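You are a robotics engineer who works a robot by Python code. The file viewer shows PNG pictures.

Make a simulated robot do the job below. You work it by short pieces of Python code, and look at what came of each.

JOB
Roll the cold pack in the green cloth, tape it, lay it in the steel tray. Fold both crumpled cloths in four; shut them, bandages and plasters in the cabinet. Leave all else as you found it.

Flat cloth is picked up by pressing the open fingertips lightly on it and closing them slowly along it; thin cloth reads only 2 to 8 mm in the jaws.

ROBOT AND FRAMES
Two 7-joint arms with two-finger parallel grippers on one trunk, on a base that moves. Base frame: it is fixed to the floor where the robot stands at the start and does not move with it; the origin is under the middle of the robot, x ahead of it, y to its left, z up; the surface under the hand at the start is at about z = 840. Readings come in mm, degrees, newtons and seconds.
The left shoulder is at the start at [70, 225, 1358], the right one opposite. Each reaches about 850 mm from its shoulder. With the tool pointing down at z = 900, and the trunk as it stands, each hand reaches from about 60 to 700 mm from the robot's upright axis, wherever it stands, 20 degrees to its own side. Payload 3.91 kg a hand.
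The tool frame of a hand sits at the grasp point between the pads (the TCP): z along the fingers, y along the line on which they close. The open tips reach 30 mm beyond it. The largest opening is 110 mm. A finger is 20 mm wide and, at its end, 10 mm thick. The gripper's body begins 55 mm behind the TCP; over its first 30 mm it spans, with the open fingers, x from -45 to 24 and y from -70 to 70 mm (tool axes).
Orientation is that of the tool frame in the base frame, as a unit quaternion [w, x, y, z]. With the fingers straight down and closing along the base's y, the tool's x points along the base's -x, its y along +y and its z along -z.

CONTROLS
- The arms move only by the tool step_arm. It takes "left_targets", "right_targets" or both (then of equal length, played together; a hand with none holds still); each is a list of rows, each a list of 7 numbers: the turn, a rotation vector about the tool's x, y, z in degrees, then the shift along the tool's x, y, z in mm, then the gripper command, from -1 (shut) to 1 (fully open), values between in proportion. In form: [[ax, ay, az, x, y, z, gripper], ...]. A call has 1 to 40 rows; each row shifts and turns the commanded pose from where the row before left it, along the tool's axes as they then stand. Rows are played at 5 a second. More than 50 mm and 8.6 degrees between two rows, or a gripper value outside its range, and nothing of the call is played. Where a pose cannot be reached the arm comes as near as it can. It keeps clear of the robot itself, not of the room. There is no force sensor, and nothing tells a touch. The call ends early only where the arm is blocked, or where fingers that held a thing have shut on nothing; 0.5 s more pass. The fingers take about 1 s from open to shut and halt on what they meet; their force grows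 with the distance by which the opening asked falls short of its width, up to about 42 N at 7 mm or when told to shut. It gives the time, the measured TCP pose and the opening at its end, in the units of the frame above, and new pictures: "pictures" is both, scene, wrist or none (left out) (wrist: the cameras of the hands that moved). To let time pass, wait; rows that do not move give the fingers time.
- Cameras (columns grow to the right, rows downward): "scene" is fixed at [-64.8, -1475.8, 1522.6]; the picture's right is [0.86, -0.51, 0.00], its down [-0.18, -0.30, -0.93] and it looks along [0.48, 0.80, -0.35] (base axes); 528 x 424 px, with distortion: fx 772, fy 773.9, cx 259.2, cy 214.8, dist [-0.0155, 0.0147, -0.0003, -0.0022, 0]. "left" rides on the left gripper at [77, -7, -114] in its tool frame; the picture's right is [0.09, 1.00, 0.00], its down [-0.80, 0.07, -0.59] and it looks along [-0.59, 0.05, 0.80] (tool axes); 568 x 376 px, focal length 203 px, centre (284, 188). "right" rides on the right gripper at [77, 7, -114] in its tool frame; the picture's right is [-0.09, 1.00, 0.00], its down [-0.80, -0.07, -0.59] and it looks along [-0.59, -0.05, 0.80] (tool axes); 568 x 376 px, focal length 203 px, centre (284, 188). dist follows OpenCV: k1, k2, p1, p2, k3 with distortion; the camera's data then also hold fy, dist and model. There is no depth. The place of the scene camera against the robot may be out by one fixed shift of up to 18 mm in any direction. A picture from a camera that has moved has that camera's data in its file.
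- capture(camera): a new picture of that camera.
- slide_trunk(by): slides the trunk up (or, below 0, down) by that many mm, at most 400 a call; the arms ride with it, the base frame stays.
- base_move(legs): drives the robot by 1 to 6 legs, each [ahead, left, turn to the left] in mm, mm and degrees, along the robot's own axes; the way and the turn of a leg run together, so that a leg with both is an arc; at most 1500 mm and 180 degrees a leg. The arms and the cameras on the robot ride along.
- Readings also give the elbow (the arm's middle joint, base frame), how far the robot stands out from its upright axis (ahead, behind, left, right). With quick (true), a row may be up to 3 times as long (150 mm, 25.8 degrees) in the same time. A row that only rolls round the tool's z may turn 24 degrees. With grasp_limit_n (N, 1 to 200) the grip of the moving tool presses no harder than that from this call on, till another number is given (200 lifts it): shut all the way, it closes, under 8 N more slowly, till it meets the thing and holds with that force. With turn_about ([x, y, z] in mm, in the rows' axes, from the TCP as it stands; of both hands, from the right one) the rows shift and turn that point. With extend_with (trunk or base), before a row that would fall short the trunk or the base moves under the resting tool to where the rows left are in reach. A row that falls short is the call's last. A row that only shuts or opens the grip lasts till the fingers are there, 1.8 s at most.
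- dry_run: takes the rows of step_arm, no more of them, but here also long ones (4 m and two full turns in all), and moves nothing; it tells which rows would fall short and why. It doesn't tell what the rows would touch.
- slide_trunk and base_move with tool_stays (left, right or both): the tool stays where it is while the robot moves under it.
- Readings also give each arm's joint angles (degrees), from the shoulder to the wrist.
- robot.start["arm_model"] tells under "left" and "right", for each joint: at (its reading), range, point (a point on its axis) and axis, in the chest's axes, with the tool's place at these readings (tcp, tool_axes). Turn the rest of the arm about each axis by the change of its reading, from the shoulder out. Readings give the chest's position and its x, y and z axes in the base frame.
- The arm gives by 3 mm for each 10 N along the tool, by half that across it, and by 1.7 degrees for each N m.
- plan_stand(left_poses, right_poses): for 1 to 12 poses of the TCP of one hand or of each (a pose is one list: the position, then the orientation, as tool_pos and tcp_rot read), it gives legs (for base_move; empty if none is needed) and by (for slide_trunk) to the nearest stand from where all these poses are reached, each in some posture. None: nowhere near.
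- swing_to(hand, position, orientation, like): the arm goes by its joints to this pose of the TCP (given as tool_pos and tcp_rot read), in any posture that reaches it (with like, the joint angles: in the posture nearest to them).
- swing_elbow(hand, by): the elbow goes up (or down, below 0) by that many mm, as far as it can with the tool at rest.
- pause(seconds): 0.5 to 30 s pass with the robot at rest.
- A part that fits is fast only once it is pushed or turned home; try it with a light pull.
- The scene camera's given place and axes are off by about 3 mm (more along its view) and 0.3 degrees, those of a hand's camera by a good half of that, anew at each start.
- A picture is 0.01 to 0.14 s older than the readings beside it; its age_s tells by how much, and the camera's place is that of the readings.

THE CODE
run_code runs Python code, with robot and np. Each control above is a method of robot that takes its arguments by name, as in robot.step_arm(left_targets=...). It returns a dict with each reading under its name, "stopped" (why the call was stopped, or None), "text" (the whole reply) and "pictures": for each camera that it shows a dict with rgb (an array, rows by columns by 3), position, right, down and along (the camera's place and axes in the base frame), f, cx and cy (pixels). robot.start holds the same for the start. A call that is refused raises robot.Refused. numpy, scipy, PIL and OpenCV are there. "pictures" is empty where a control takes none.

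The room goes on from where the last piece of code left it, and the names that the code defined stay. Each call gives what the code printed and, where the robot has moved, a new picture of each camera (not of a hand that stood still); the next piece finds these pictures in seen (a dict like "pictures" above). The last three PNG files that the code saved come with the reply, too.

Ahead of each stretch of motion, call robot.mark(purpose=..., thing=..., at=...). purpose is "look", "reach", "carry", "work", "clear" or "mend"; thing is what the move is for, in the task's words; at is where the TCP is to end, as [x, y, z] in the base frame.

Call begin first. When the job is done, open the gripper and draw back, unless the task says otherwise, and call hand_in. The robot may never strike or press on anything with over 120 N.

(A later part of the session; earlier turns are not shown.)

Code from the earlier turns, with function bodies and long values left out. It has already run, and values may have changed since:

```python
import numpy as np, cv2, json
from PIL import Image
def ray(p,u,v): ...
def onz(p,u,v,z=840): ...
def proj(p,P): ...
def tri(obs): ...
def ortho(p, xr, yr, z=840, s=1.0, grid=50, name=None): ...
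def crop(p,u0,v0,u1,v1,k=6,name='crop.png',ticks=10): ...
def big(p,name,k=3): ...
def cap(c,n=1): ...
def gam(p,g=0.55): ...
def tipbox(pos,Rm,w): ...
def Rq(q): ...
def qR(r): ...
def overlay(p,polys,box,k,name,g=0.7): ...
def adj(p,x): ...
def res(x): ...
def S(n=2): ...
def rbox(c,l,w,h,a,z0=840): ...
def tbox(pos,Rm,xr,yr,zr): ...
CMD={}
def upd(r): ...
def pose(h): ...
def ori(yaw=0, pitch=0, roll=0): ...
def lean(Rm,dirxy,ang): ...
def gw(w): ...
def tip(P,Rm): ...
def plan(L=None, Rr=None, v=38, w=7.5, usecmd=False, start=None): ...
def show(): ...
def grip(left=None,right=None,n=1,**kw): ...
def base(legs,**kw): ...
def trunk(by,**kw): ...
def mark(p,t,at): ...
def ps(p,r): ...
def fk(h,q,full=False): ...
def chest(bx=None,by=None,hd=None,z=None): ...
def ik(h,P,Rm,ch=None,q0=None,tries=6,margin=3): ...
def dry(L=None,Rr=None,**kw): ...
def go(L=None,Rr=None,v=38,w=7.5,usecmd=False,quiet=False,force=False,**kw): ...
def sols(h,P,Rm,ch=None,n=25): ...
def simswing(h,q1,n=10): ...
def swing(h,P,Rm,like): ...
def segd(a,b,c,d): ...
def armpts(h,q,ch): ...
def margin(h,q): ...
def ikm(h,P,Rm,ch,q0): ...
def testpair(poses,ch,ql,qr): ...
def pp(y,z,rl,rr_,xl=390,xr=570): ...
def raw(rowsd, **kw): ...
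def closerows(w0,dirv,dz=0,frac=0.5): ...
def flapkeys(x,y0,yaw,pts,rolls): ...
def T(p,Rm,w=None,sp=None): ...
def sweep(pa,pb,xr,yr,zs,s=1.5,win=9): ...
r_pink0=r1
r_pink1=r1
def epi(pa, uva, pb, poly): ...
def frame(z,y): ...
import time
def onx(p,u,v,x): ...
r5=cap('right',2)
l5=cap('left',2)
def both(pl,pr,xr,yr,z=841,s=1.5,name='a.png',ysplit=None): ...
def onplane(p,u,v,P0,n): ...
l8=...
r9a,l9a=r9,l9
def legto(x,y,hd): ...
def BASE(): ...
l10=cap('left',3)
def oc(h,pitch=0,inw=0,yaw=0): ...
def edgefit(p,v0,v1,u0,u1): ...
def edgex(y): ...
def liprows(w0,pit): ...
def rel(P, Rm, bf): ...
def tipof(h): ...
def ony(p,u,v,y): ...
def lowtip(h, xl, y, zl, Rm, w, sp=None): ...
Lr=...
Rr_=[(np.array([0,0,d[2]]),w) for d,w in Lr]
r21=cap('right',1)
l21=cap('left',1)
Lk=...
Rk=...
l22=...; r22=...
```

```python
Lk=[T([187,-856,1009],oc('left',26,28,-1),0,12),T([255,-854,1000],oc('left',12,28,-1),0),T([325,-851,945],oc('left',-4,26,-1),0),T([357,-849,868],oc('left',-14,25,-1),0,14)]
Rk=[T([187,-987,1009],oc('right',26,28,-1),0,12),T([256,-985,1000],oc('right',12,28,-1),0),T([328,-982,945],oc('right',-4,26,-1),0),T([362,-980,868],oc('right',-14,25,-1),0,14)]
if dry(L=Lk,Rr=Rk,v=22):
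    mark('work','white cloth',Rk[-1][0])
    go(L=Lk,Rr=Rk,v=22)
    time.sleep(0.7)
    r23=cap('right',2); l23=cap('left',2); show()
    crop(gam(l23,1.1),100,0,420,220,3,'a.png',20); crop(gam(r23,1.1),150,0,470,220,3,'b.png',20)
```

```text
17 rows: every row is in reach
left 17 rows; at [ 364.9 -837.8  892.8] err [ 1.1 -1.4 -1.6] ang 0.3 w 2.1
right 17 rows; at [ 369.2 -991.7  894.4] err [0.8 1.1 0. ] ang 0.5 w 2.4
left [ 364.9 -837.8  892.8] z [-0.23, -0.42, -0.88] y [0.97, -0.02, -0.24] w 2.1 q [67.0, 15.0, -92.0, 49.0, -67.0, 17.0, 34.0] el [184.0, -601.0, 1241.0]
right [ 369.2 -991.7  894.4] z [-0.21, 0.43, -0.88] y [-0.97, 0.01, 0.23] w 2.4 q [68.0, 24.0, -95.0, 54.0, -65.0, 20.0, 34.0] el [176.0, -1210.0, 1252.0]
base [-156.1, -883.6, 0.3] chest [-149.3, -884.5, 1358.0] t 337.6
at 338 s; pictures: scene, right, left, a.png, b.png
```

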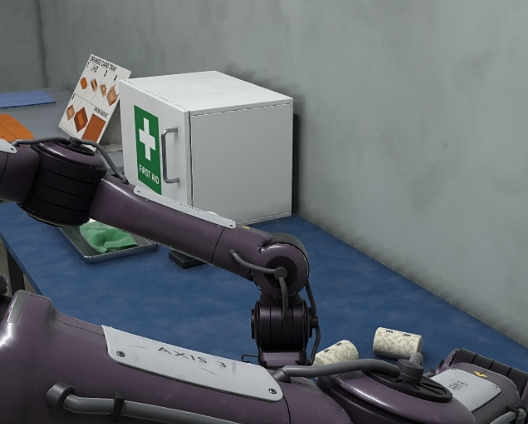

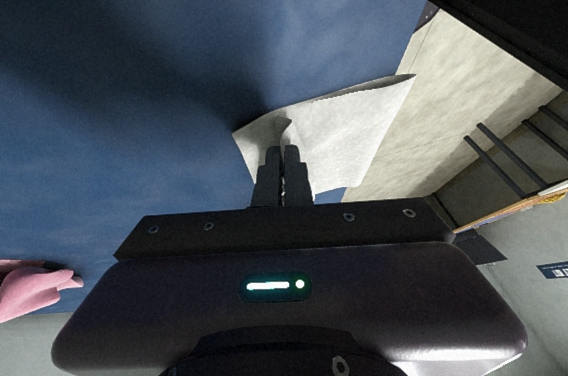

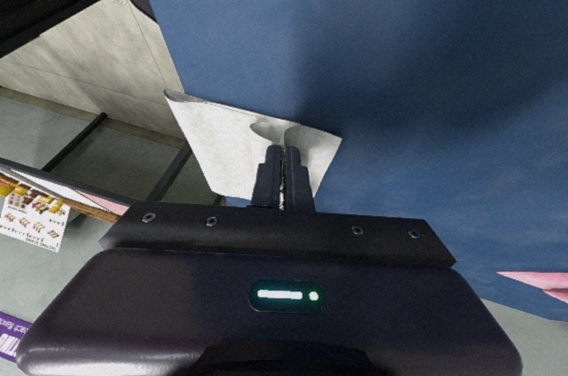

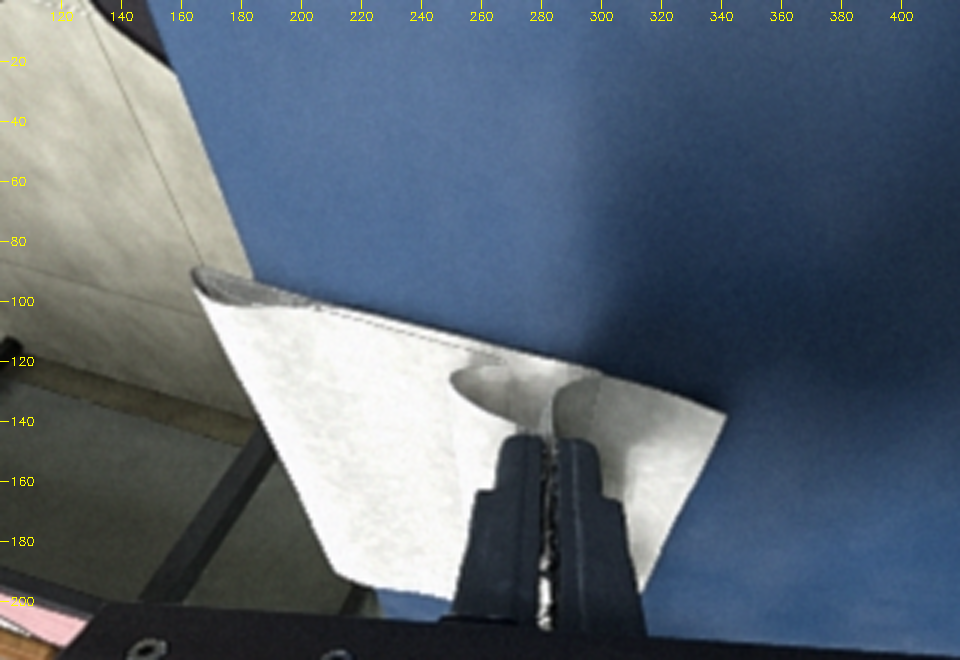

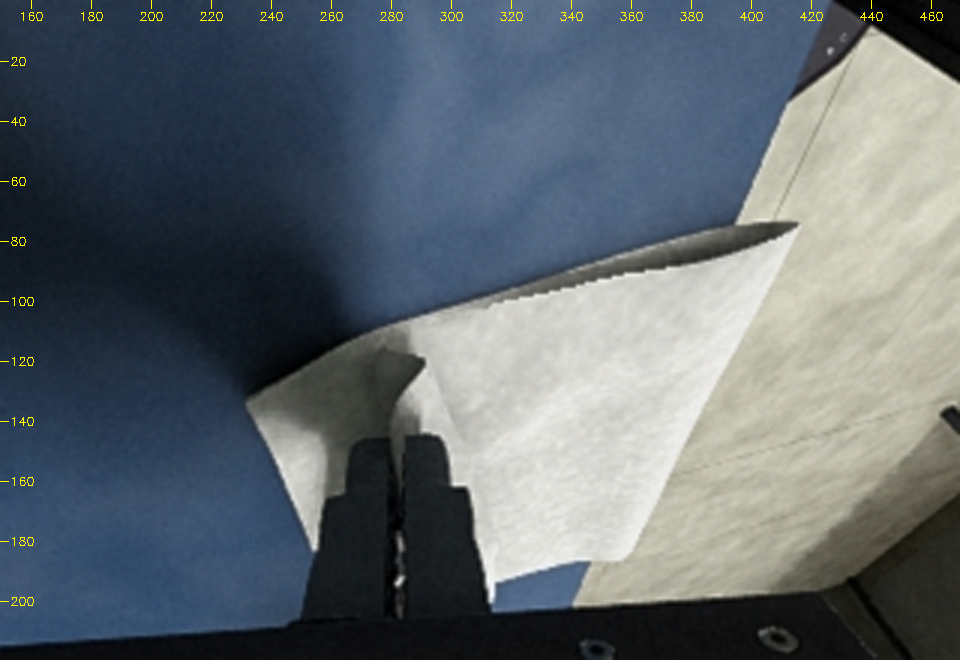

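```python
print('farL',onz(l23,342,138,845),'farR',onz(r23,232,134,848))
print('foldL',tri([(l23,164,92),(r23,358,185)]),'foldR',tri([(r23,415,75),(l23,212,190)]))
crop(gam(l23,1.1),230,100,350,190,8,'a.png'); crop(gam(r23,1.0),220,95,340,185,8,'b.png')
for uv in [(268,122),(255,123),(250,127),(258,135),(272,142),(285,130),(297,126)]: print(uv,ony(l23,*uv,-837))
for uv in [(310,101),(280,110),(277,116),(291,120),(283,135)]: print(uv,ony(r23,*uv,-996))
```

```text
farL [ 396.8 -835.   845. ] farR [ 396.2 -996.5  848. ]
foldL (array([ 252.4, -830.6,  848. ]), [array([ 1.7, -0.5]), array([0.8, 0.4])]) foldR (array([  246.4, -1002.5,   846.5]), [array([1.8, 0.4]), array([ 0.8, -0.4])])
(268, 122) [ 337.7 -837.   846. ]
(255, 123) [ 328.4 -837.   850.5]
(250, 127) [ 326.2 -837.   855.9]
(258, 135) [ 334.8 -837.   861.6]
(272, 142) [ 347.  -837.   864.7]
(285, 130) [ 352.9 -837.   849.7]
(297, 126) [ 360.7 -837.   842.4]
(310, 101) [ 329.3 -996.   835.1]
(280, 110) [ 354.9 -996.   836. ]
(277, 116) [ 358.9 -996.   841.6]
(291, 120) [ 349.8 -996.   849.8]
(283, 135) [ 359.7 -996.   862.3]
at 338 s; pictures: a.png, b.png
```

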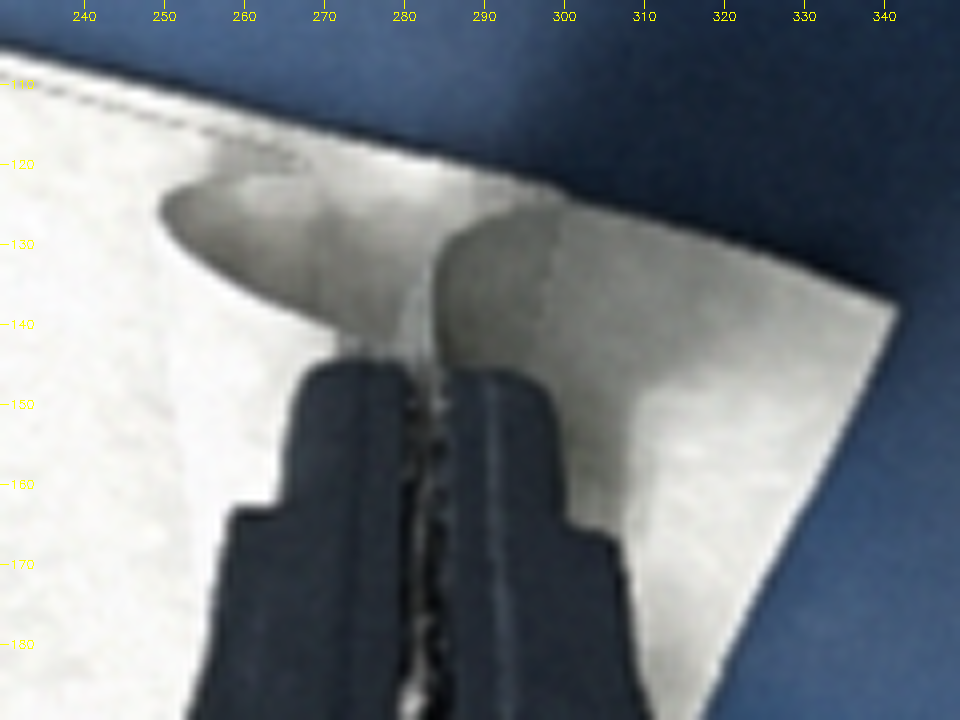

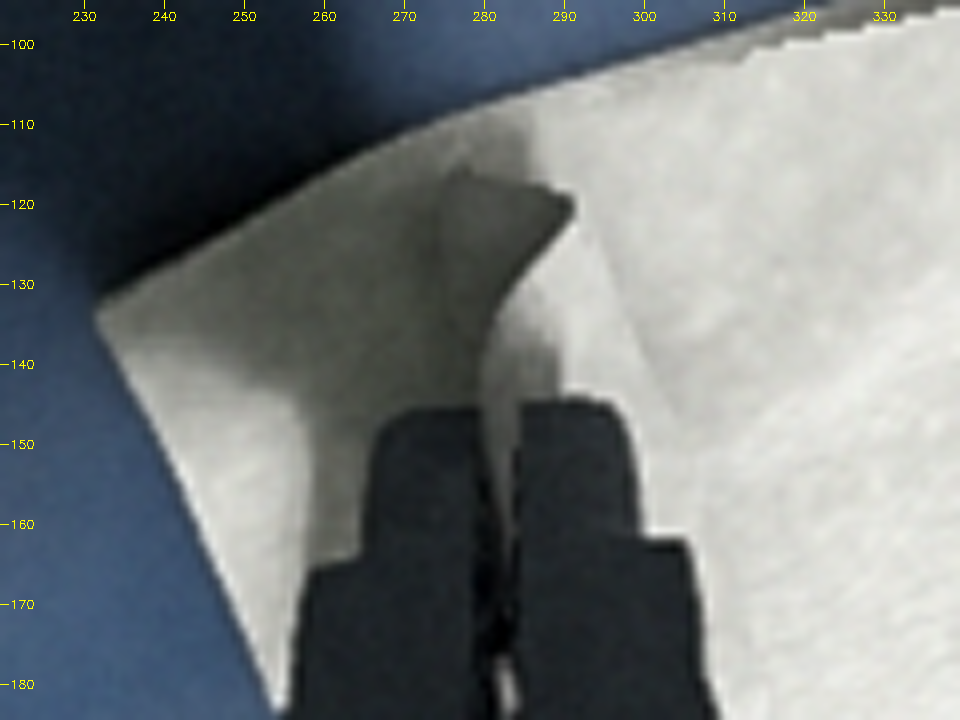

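```python
path=[(338,945,-4,None),(285,984,8,None),(230,984,18,None),(228,978,18,8),(285,976,8,None),(343,932,-5,None),(367,868,-14,12)]
Lk=[T([x-1,-852,z],oc('left',p,26,-1),0,sp) for x,z,p,sp in path]
Rk=[T([x,-983,z],oc('right',p,26,-1),0,sp) for x,z,p,sp in path]
if dry(L=Lk,Rr=Rk,v=22):
    mark('mend','white cloth',Rk[-1][0])
    go(L=Lk,Rr=Rk,v=22)
    time.sleep(0.7)
    r23=cap('right',2); l23=cap('left',2); show()
    crop(gam(l23,1.1),100,40,380,220,4,'a.png',20); crop(gam(r23,1.1),190,40,470,220,4,'b.png',20)
```

```text
25 rows: every row is in reach
left 25 rows; at [ 371.5 -838.   895.1] err [-1.3  1.   0.9] ang 0.4 w 2.1
right 25 rows; at [ 372.9 -995.6  893.6] err [-0.4  0.7 -0.6] ang 0.3 w 2.4
left [ 371.5 -838.   895.1] z [-0.22, -0.43, -0.87] y [0.97, -0.01, -0.24] w 2.1 q [67.0, 14.0, -92.0, 47.0, -67.0, 18.0, 33.0] el [185.0, -605.0, 1242.0]
right [ 372.9 -995.6  893.6] z [-0.21, 0.44, -0.87] y [-0.97, 0.02, 0.24] w 2.4 q [68.0, 23.0, -95.0, 52.0, -65.0, 22.0, 33.0] el [177.0, -1207.0, 1251.0]
base [-156.1, -883.6, 0.3] chest [-149.4, -884.4, 1358.6] t 343.8
at 344 s; pictures: scene, right, left, a.png, b.png
```

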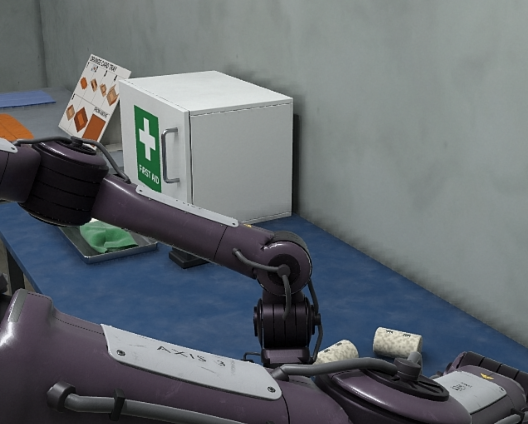

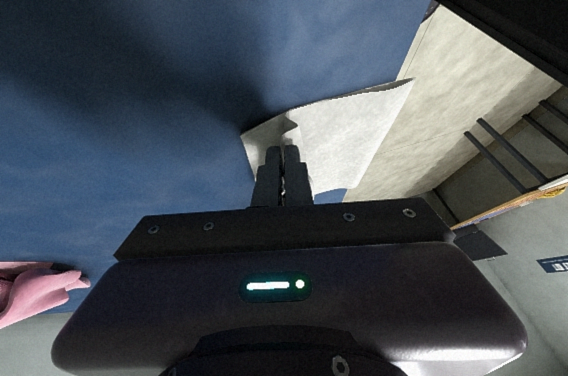

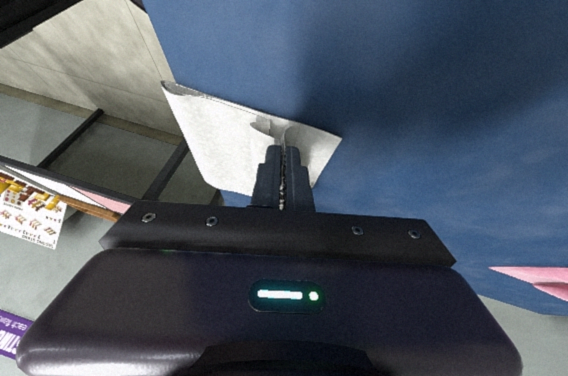

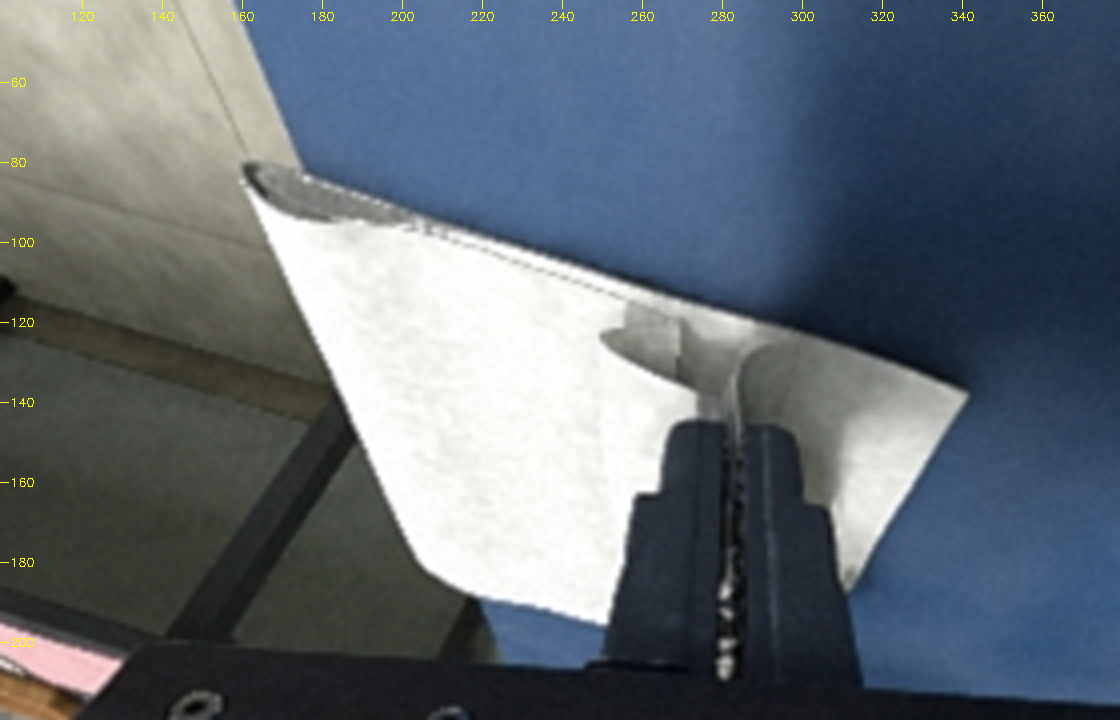

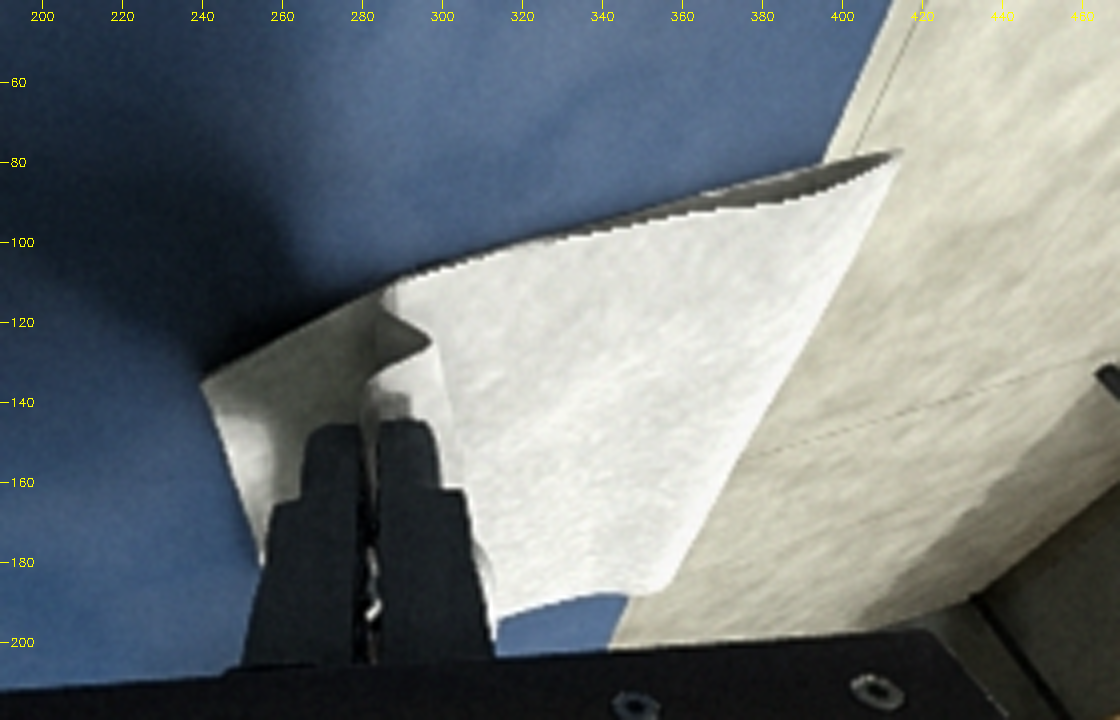

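```python
print('farL',onz(l23,341.5,138,845),'farR',onz(r23,240,135,848))
print('foldL',tri([(l23,160,83),(r23,356,186)]),'foldR',tri([(r23,414,77),(l23,207,183)]))
crop(gam(l23,1.3),230,95,350,185,8,'a.png'); crop(gam(r23,1.0),230,95,350,185,8,'b.png'); crop(gam(l23,1.6),150,70,230,130,12,'c.png')
print([ony(l23,*uv,-835).round().tolist() for uv in [(160,83),(170,92),(180,95),(205,97),(256,114),(249,124),(273,137),(291,125),(284,135)]])
print([ony(r23,*uv,-1000).round().tolist() for uv in [(414,77),(390,88),(325,100),(286,111),(297,125),(282,135)]])
```

```text
farL [ 403.3 -837.5  845. ] farR [ 393.8 -998.   848. ]
foldL (array([ 257.6, -826.1,  847.9]), [array([ 1.8, -0.5]), array([0.8, 0.4])]) foldR (array([ 244.7, -999.3,  842.9]), [array([2. , 0.6]), array([ 1. , -0.4])])
[[246.0, -835.0, 839.0], [259.0, -835.0, 846.0], [269.0, -835.0, 847.0], [288.0, -835.0, 842.0], [334.0, -835.0, 846.0], [332.0, -835.0, 858.0], [353.0, -835.0, 864.0], [363.0, -835.0, 848.0], [361.0, -835.0, 859.0]]
[[247.0, -1000.0, 842.0], [270.0, -1000.0, 847.0], [321.0, -1000.0, 839.0], [354.0, -1000.0, 839.0], [350.0, -1000.0, 856.0], [364.0, -1000.0, 862.0]]
at 344 s; pictures: a.png, b.png, c.png
```

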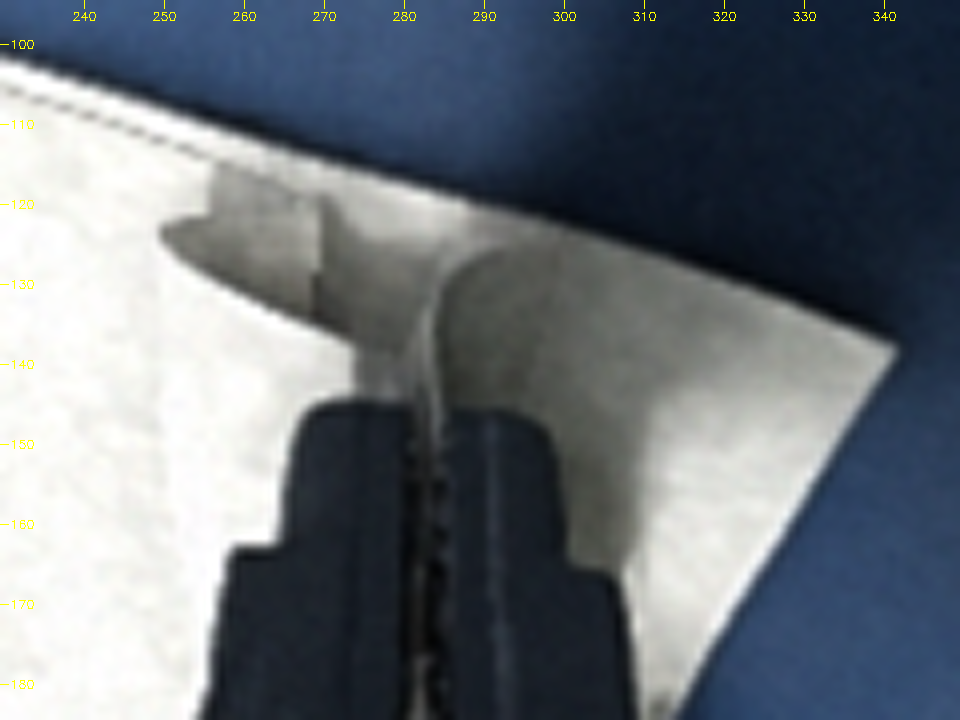

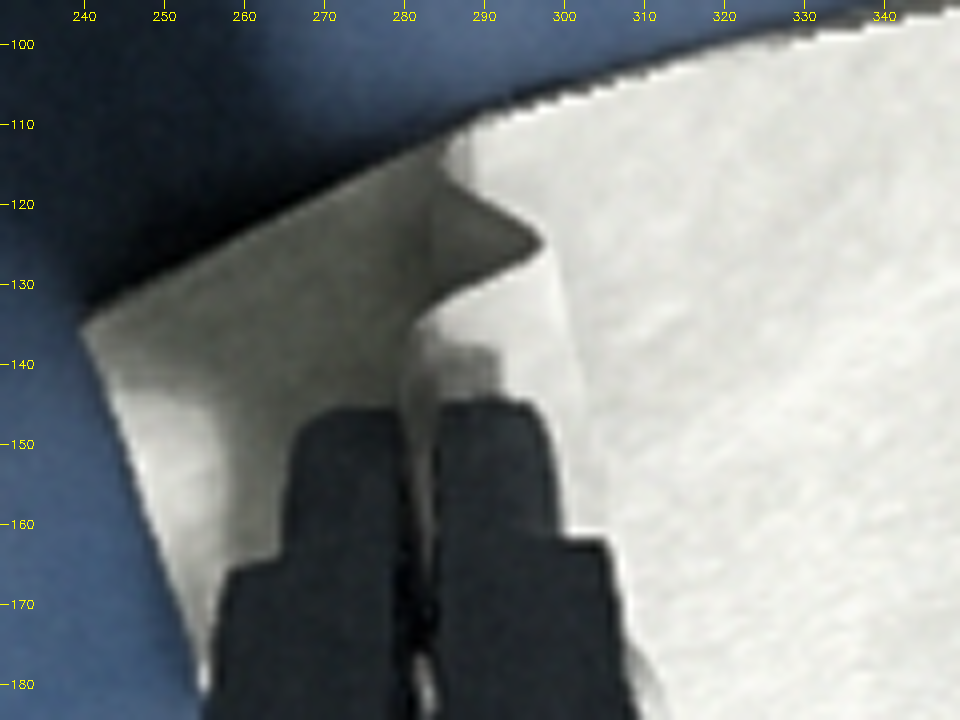

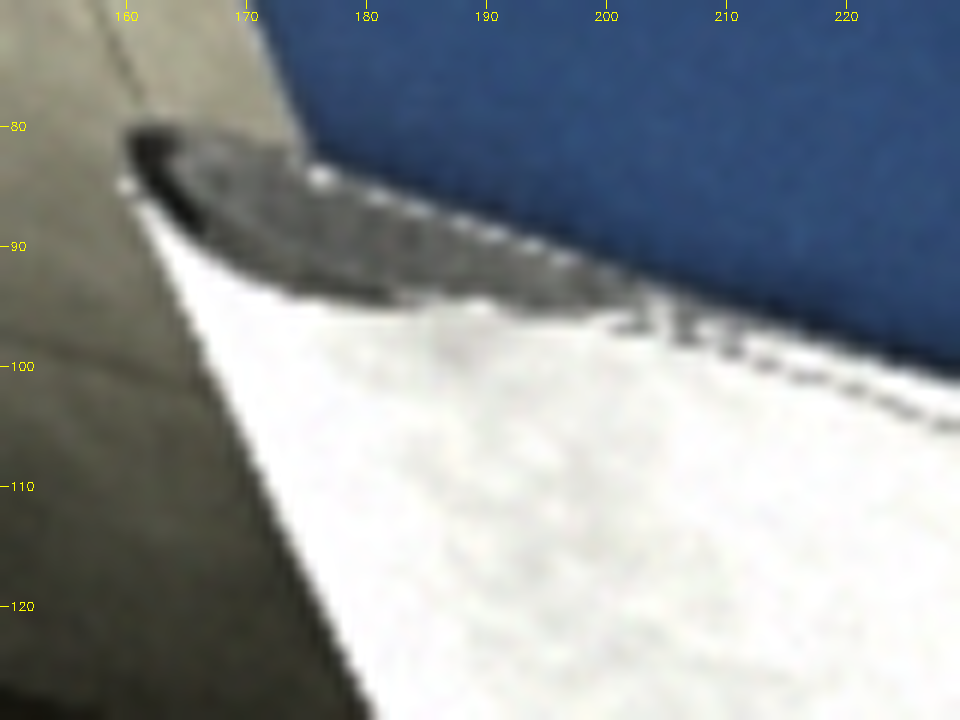

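```python
a=oc('left',-18,25,-1); b_=oc('right',-18,25,-1)
Lk=[T([381,-851,859],a,0,8),T([381,-851,859],a,14),T([383,-851,861],a,20),T([398,-845,885],a,20,16),T([365,-830,950],oc('left',-4,12,-1),10)]
Rk=[T([381,-983,860],b_,0,8),T([381,-983,860],b_,14),T([383,-983,862],b_,20),T([398,-989,885],b_,20,16),T([365,-1000,950],oc('right',-4,12,-1),10)]
if dry(L=Lk,Rr=Rk,v=26):
    mark('clear','white cloth',Rk[-1][0])
    go(L=Lk,Rr=Rk,v=26)
    time.sleep(0.5)
    r24=cap('right',3); l24=cap('left',3); show()
    ortho(gam(l24,1.5),(200,460),(-1040,-790),845,3.6,50,'a.png'); ortho(gam(r24,1.5),(200,460),(-1040,-790),845,3.6,50,'b.png')
```

```text
11 rows: every row is in reach
left 11 rows; at [ 367.6 -823.5  979. ] err [ 0.4  0.3 -0.3] ang 0.3 w 10.1
right 11 rows; at [  368.  -1007.1   979.8] err [ 1.1 -0.8  0.5] ang 0.5 w 10.1
left [ 367.6 -823.5  979. ] z [-0.08, -0.21, -0.98] y [1.0, -0.02, -0.07] w 10.1 q [79.0, 23.0, -96.0, 74.0, -71.0, 4.0, 51.0] el [193.0, -562.0, 1303.0]
right [  368.  -1007.1   979.8] z [-0.07, 0.22, -0.97] y [-1.0, 0.02, 0.07] w 10.1 q [79.0, 32.0, -95.0, 78.0, -71.0, 4.0, 47.0] el [173.0, -1252.0, 1306.0]
base [-156.1, -883.6, 0.3] chest [-149.0, -884.5, 1358.3] t 351.6
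at 352 s; pictures: scene, right, left, a.png, b.png
```

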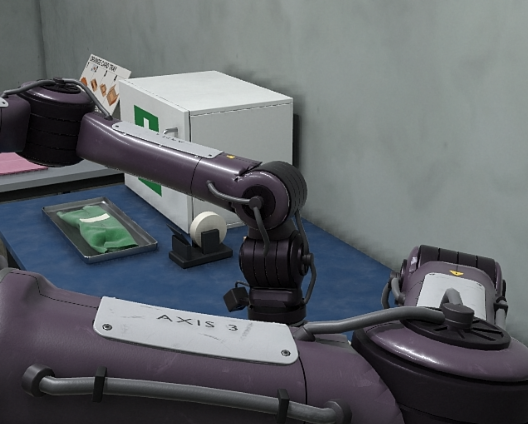

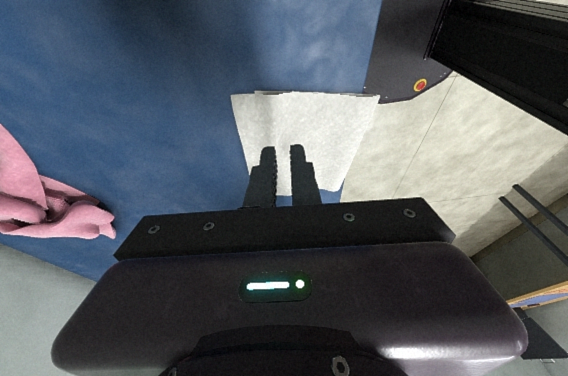

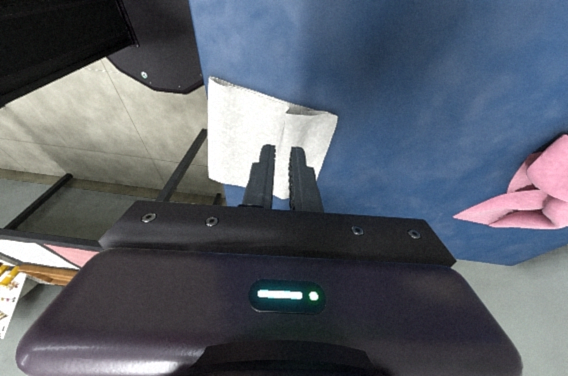

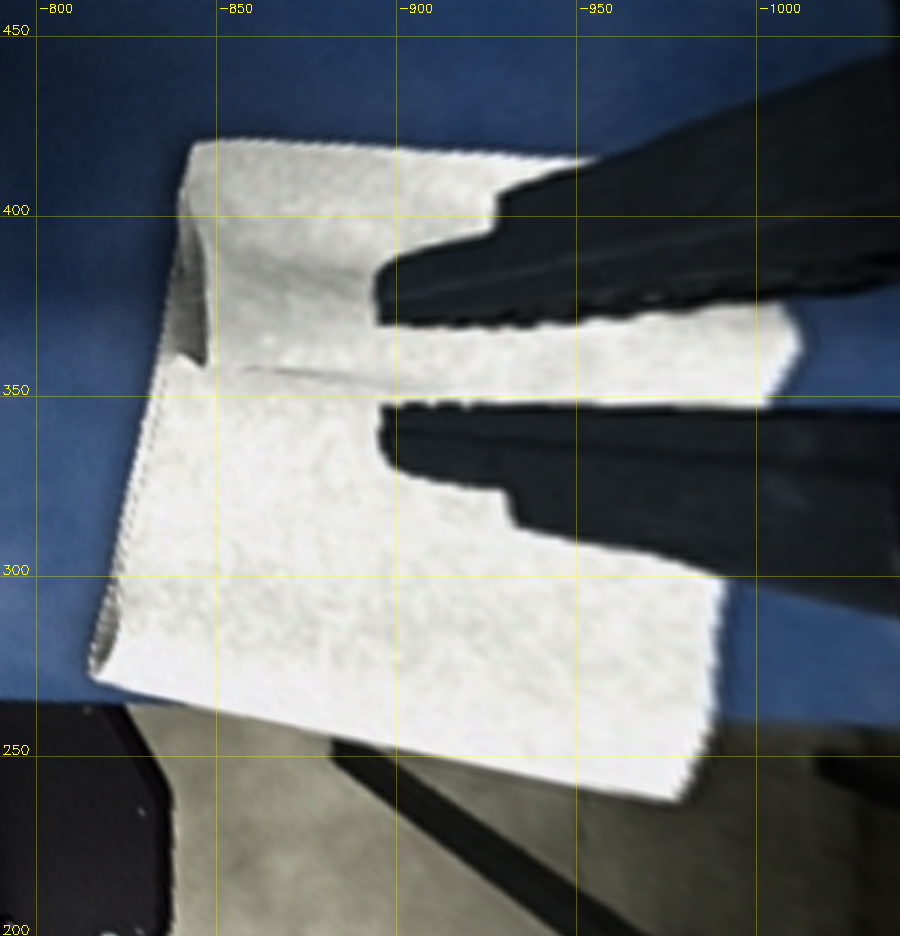

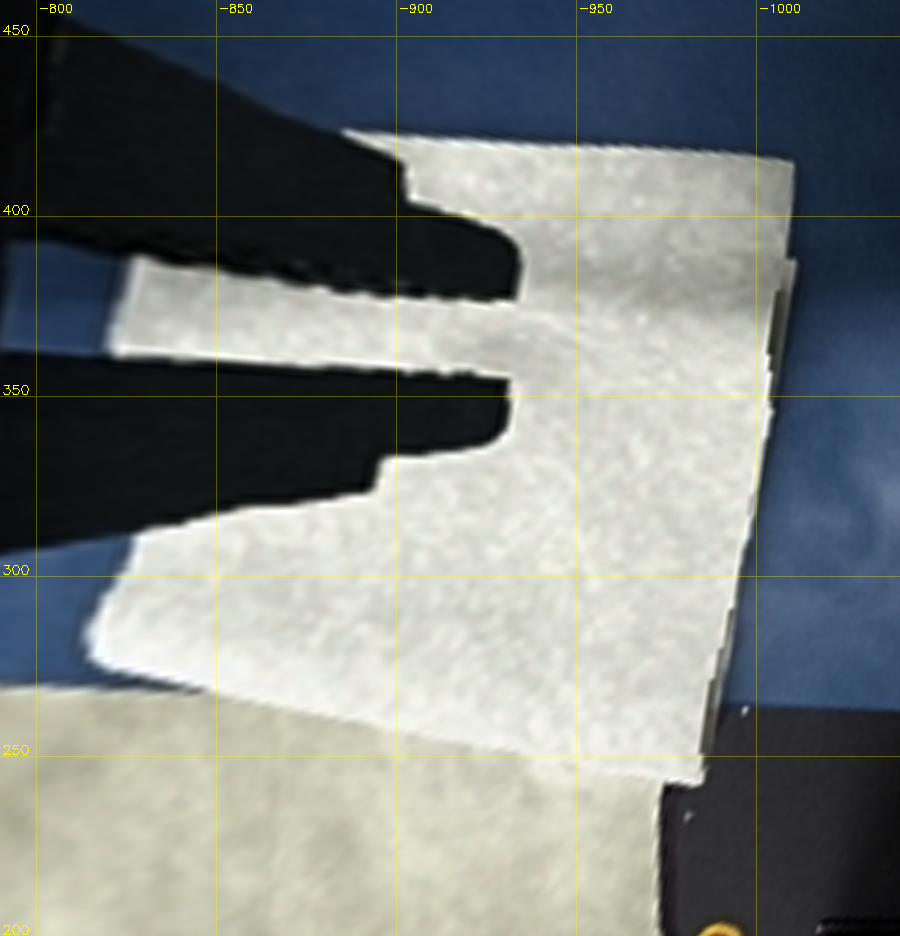

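```python
ims=[ortho(gam(p,0.9),(640,920),(-1070,-730),850,2.0,50) for p in (r_pink0,r_pink1,l9a,r5,l5,l8)]
Image.fromarray(np.vstack([np.hstack(ims[0:2]),np.hstack(ims[2:4])])).save('a.png'); Image.fromarray(np.hstack(ims[4:6])).save('b.png')
```

```text
at 352 s; pictures: a.png, b.png
```

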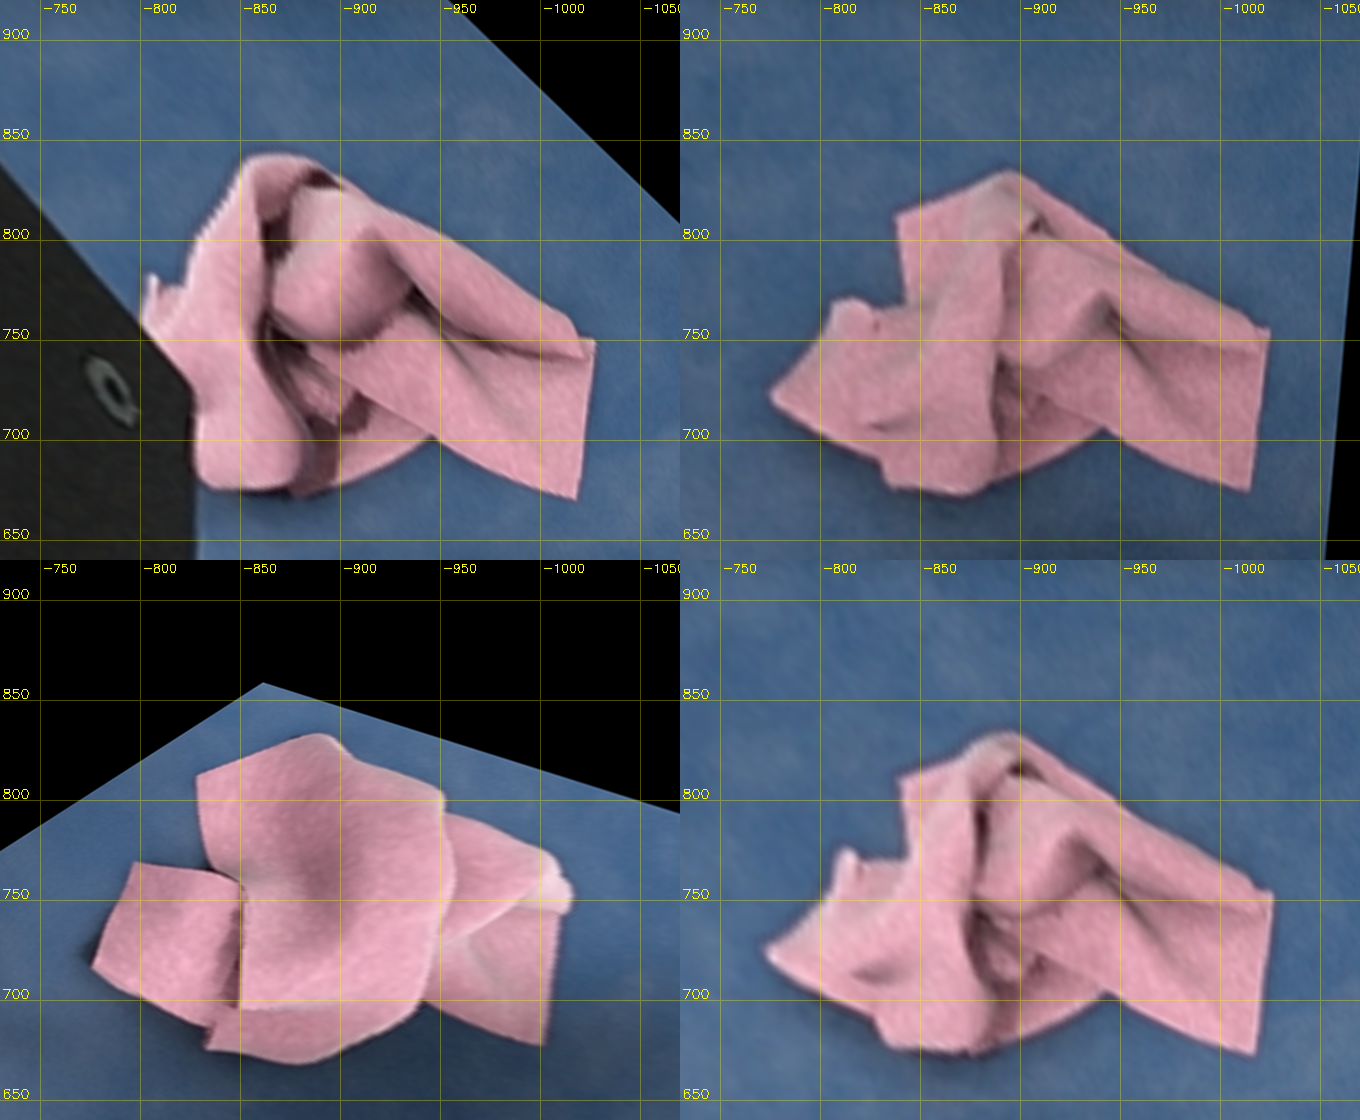

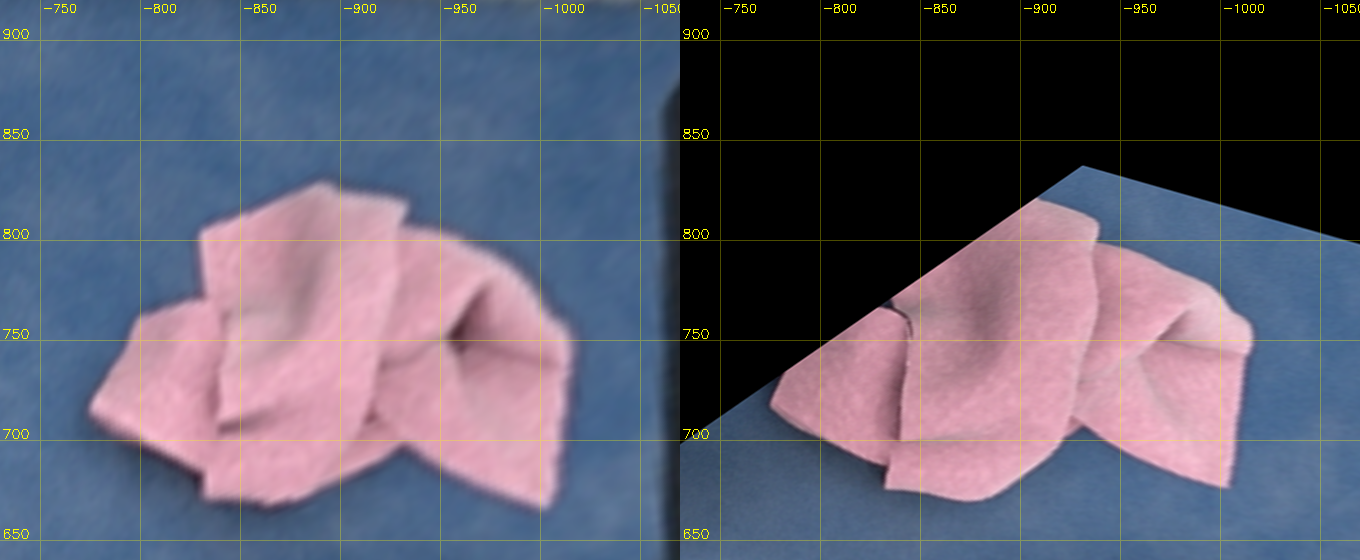

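```python
def uvfrom(p,x,y,z=850): u=proj(p,[x,y,z]); return (p,float(u[0]),float(u[1]))
print('C2',tri([uvfrom(r_pink1,722,-774.5),uvfrom(r5,724,-771.5),uvfrom(l9a,716,-775.5),uvfrom(l5,714,-774),uvfrom(l8,717,-775)]))
print('C1',tri([uvfrom(r_pink1,674,-1015),uvfrom(r5,673,-1018),uvfrom(l9a,677,-1002),uvfrom(l5,665,-1005),uvfrom(l8,676,-1004),uvfrom(r_pink0,670,-1019)]))
print('C3',tri([uvfrom(r_pink1,812,-837),uvfrom(r5,810,-839),uvfrom(l9a,812,-827),uvfrom(l5,804,-830)]))
s25=S(4); crop(gam(s25,0.9),440,380,528,424,11,'a.png'); crop(gam(l10,0.9),230,0,460,60,5,'b.png'); crop(gam(r24,0.9),0,110,130,250,6,'c.png')
```

```text
C2 (array([ 717.4, -774.7,  852.5]), [array([1.3, 0.2]), array([ 1.3, -0.5]), array([ 1.4, -1.2]), array([1.8, 0.8]), array([ 1. , -0.9])])
C1 (array([  677.5, -1016.1,   838.6]), [array([ 0.5, -0.2]), array([ 1. , -0.1]), array([ 0. , -0.4]), array([1.4, 0.6]), array([0.1, 0.2]), array([ 1.2, -0.1])])
C3 (array([ 817.2, -834.6,  839.5]), [array([ 0.6, -0.1]), array([ 0.5, -0.3]), array([0.4, 0. ]), array([1.3, 0.1])])
at 352 s; pictures: a.png, b.png, c.png
```

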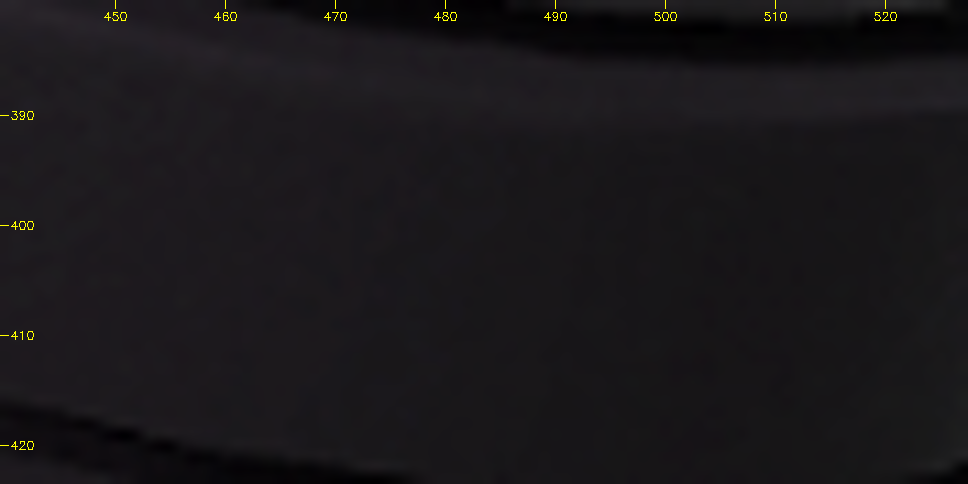

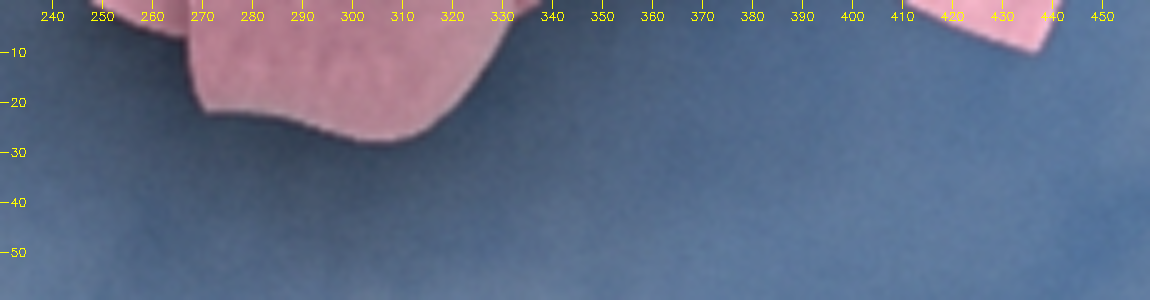

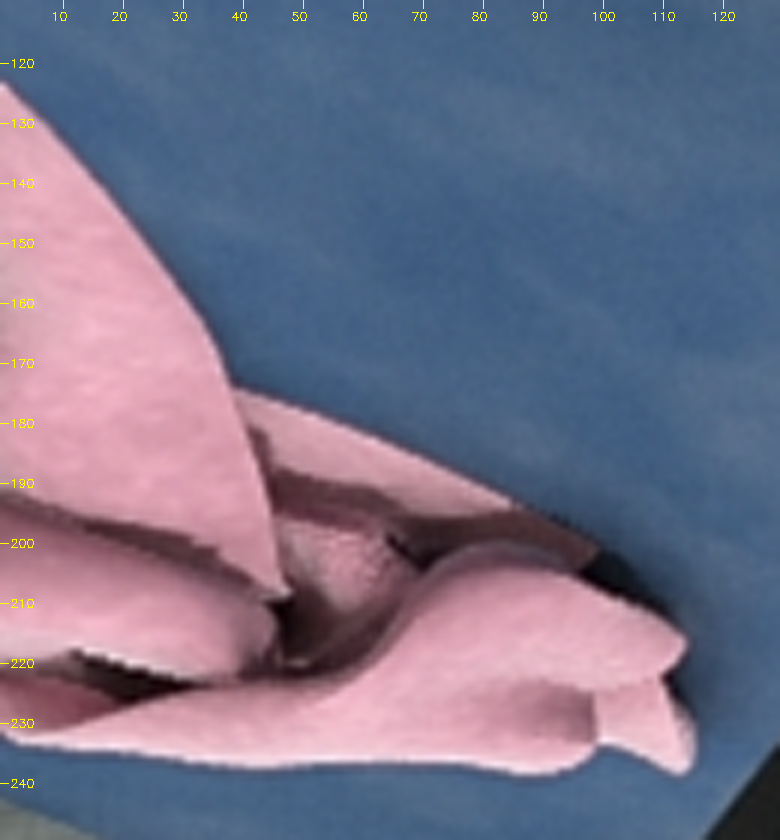

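```python
bis=np.array([0.78,0.62,0]); bis/=np.linalg.norm(bis); C1=np.array([677.5,-1016,0])
oP=ori(128.5); Pp=C1+bis*21
mark('reach','pink cloth',[Pp[0],Pp[1],870])
lg=legto(150,-800,0); base([lg]); CMD['left']=pose('left'); CMD['right']=pose('right')
Lk=[T([540,-480,1060],oc('left',30,45),40)]
Rk=[T([Pp[0],Pp[1],895],oP,46)]
if dry(L=Lk,Rr=Rk):
    go(L=Lk,Rr=Rk)
    r26=cap('right',3); show()
    ortho(gam(r26,1.0),(630,800),(-1070,-900),841,5,10,'a.png')
```

```text
None
left [ 669.2 -741.7  980. ] z [-0.07, -0.21, -0.98] y [1.0, -0.02, -0.07] w 10.1 q [79.0, 23.0, -96.0, 74.0, -71.0, 4.0, 51.0] el [497.0, -478.0, 1303.0]
right [ 668.9 -925.4  980.6] z [-0.06, 0.22, -0.97] y [-1.0, 0.02, 0.07] w 10.1 q [79.0, 32.0, -95.0, 79.0, -71.0, 4.0, 48.0] el [475.0, -1170.0, 1306.0]
base [146.6, -803.1, -0.4] chest [152.6, -801.1, 1358.3] t 354.5
10 rows: every row is in reach
left 10 rows; at [ 531.1 -459.  1077.4] err [ 1.7 -0.2 -1. ] ang 0.2 w 40.2
right 10 rows; at [  695.4 -1003.2   924. ] err [ 1.5 -0.3 -1. ] ang 0.3 w 46.2
left [ 531.1 -459.  1077.4] z [0.35, -0.71, -0.61] y [0.87, -0.0, 0.5] w 40.2 q [69.0, 105.0, -95.0, 116.0, -31.0, 35.0, 6.0] el [162.0, -281.0, 1378.0]
right [  695.4 -1003.2   924. ] z [-0.0, -0.0, -1.0] y [-0.78, -0.62, 0.0] w 46.2 q [81.0, 30.0, -110.0, 70.0, -65.0, 1.0, 3.0] el [483.0, -1158.0, 1311.0]
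base [146.8, -803.1, -0.4] chest [152.3, -798.8, 1358.1] t 357.7
at 358 s; pictures: scene, right, left, a.png
```

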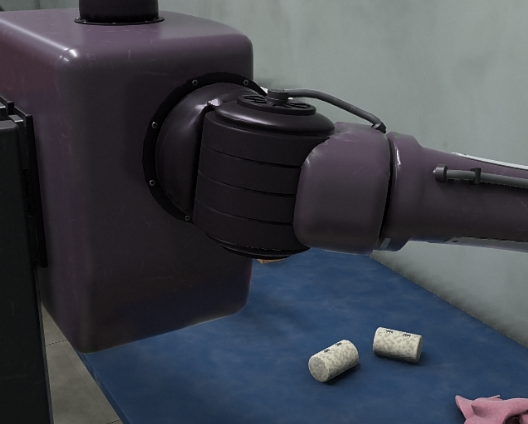

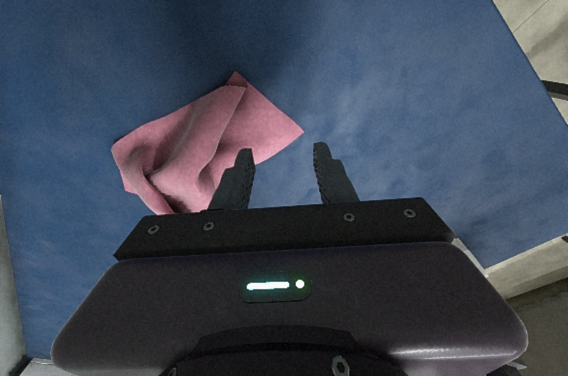

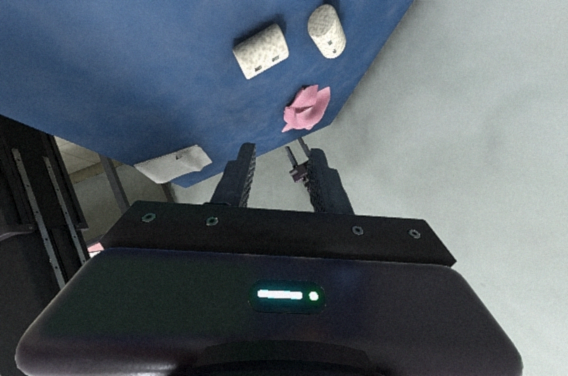

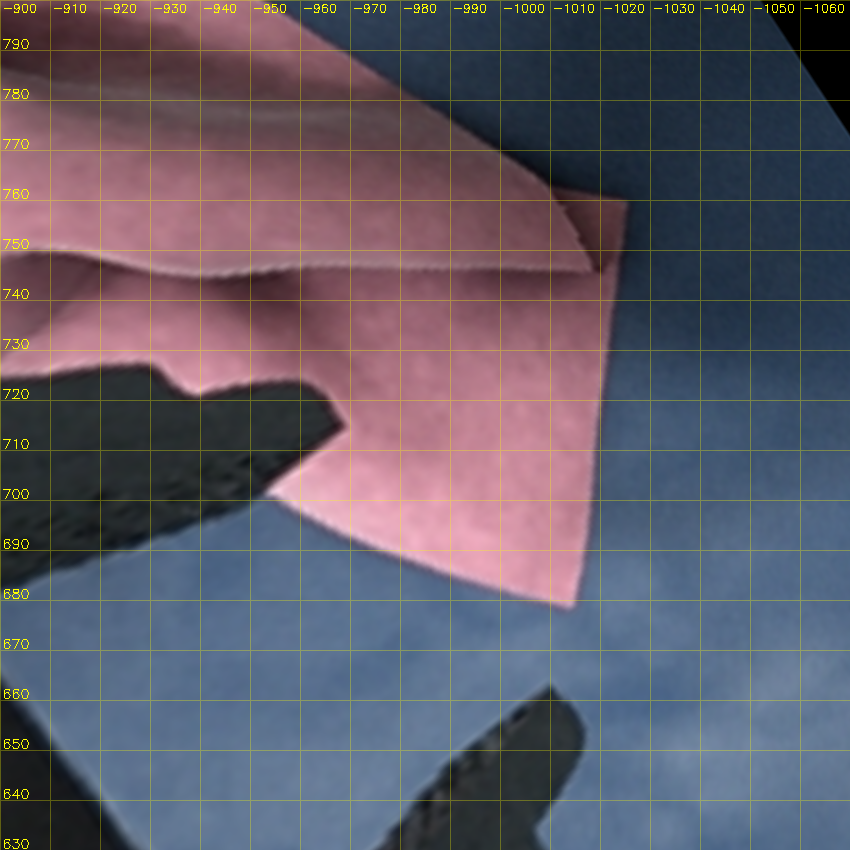

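```python
C1=np.array([678.5,-1014.6,0]); bis=np.array([0.81,0.585,0]); oP=ori(125.8); Pp=C1+bis*21
go(Rr=[T([Pp[0],Pp[1],847],oP,46,20),T([Pp[0],Pp[1],840.3],oP,46,6)],grasp_limit_n=25)
raw({'right':closerows(46,-bis,-0.3)})
time.sleep(0.5); r26=cap('right',2); crop(gam(r26,0.8),200,90,360,220,6,'a.png')
```

```text
right 5 rows; at [  695.2 -1002.    871.1] err [-0.3  0.3  0.8] ang 0.3 w 46.2
None [('right', array([  678.9, -1013.6,   871.2]), 2.1)]
at 361 s; pictures: scene, right, a.png
```

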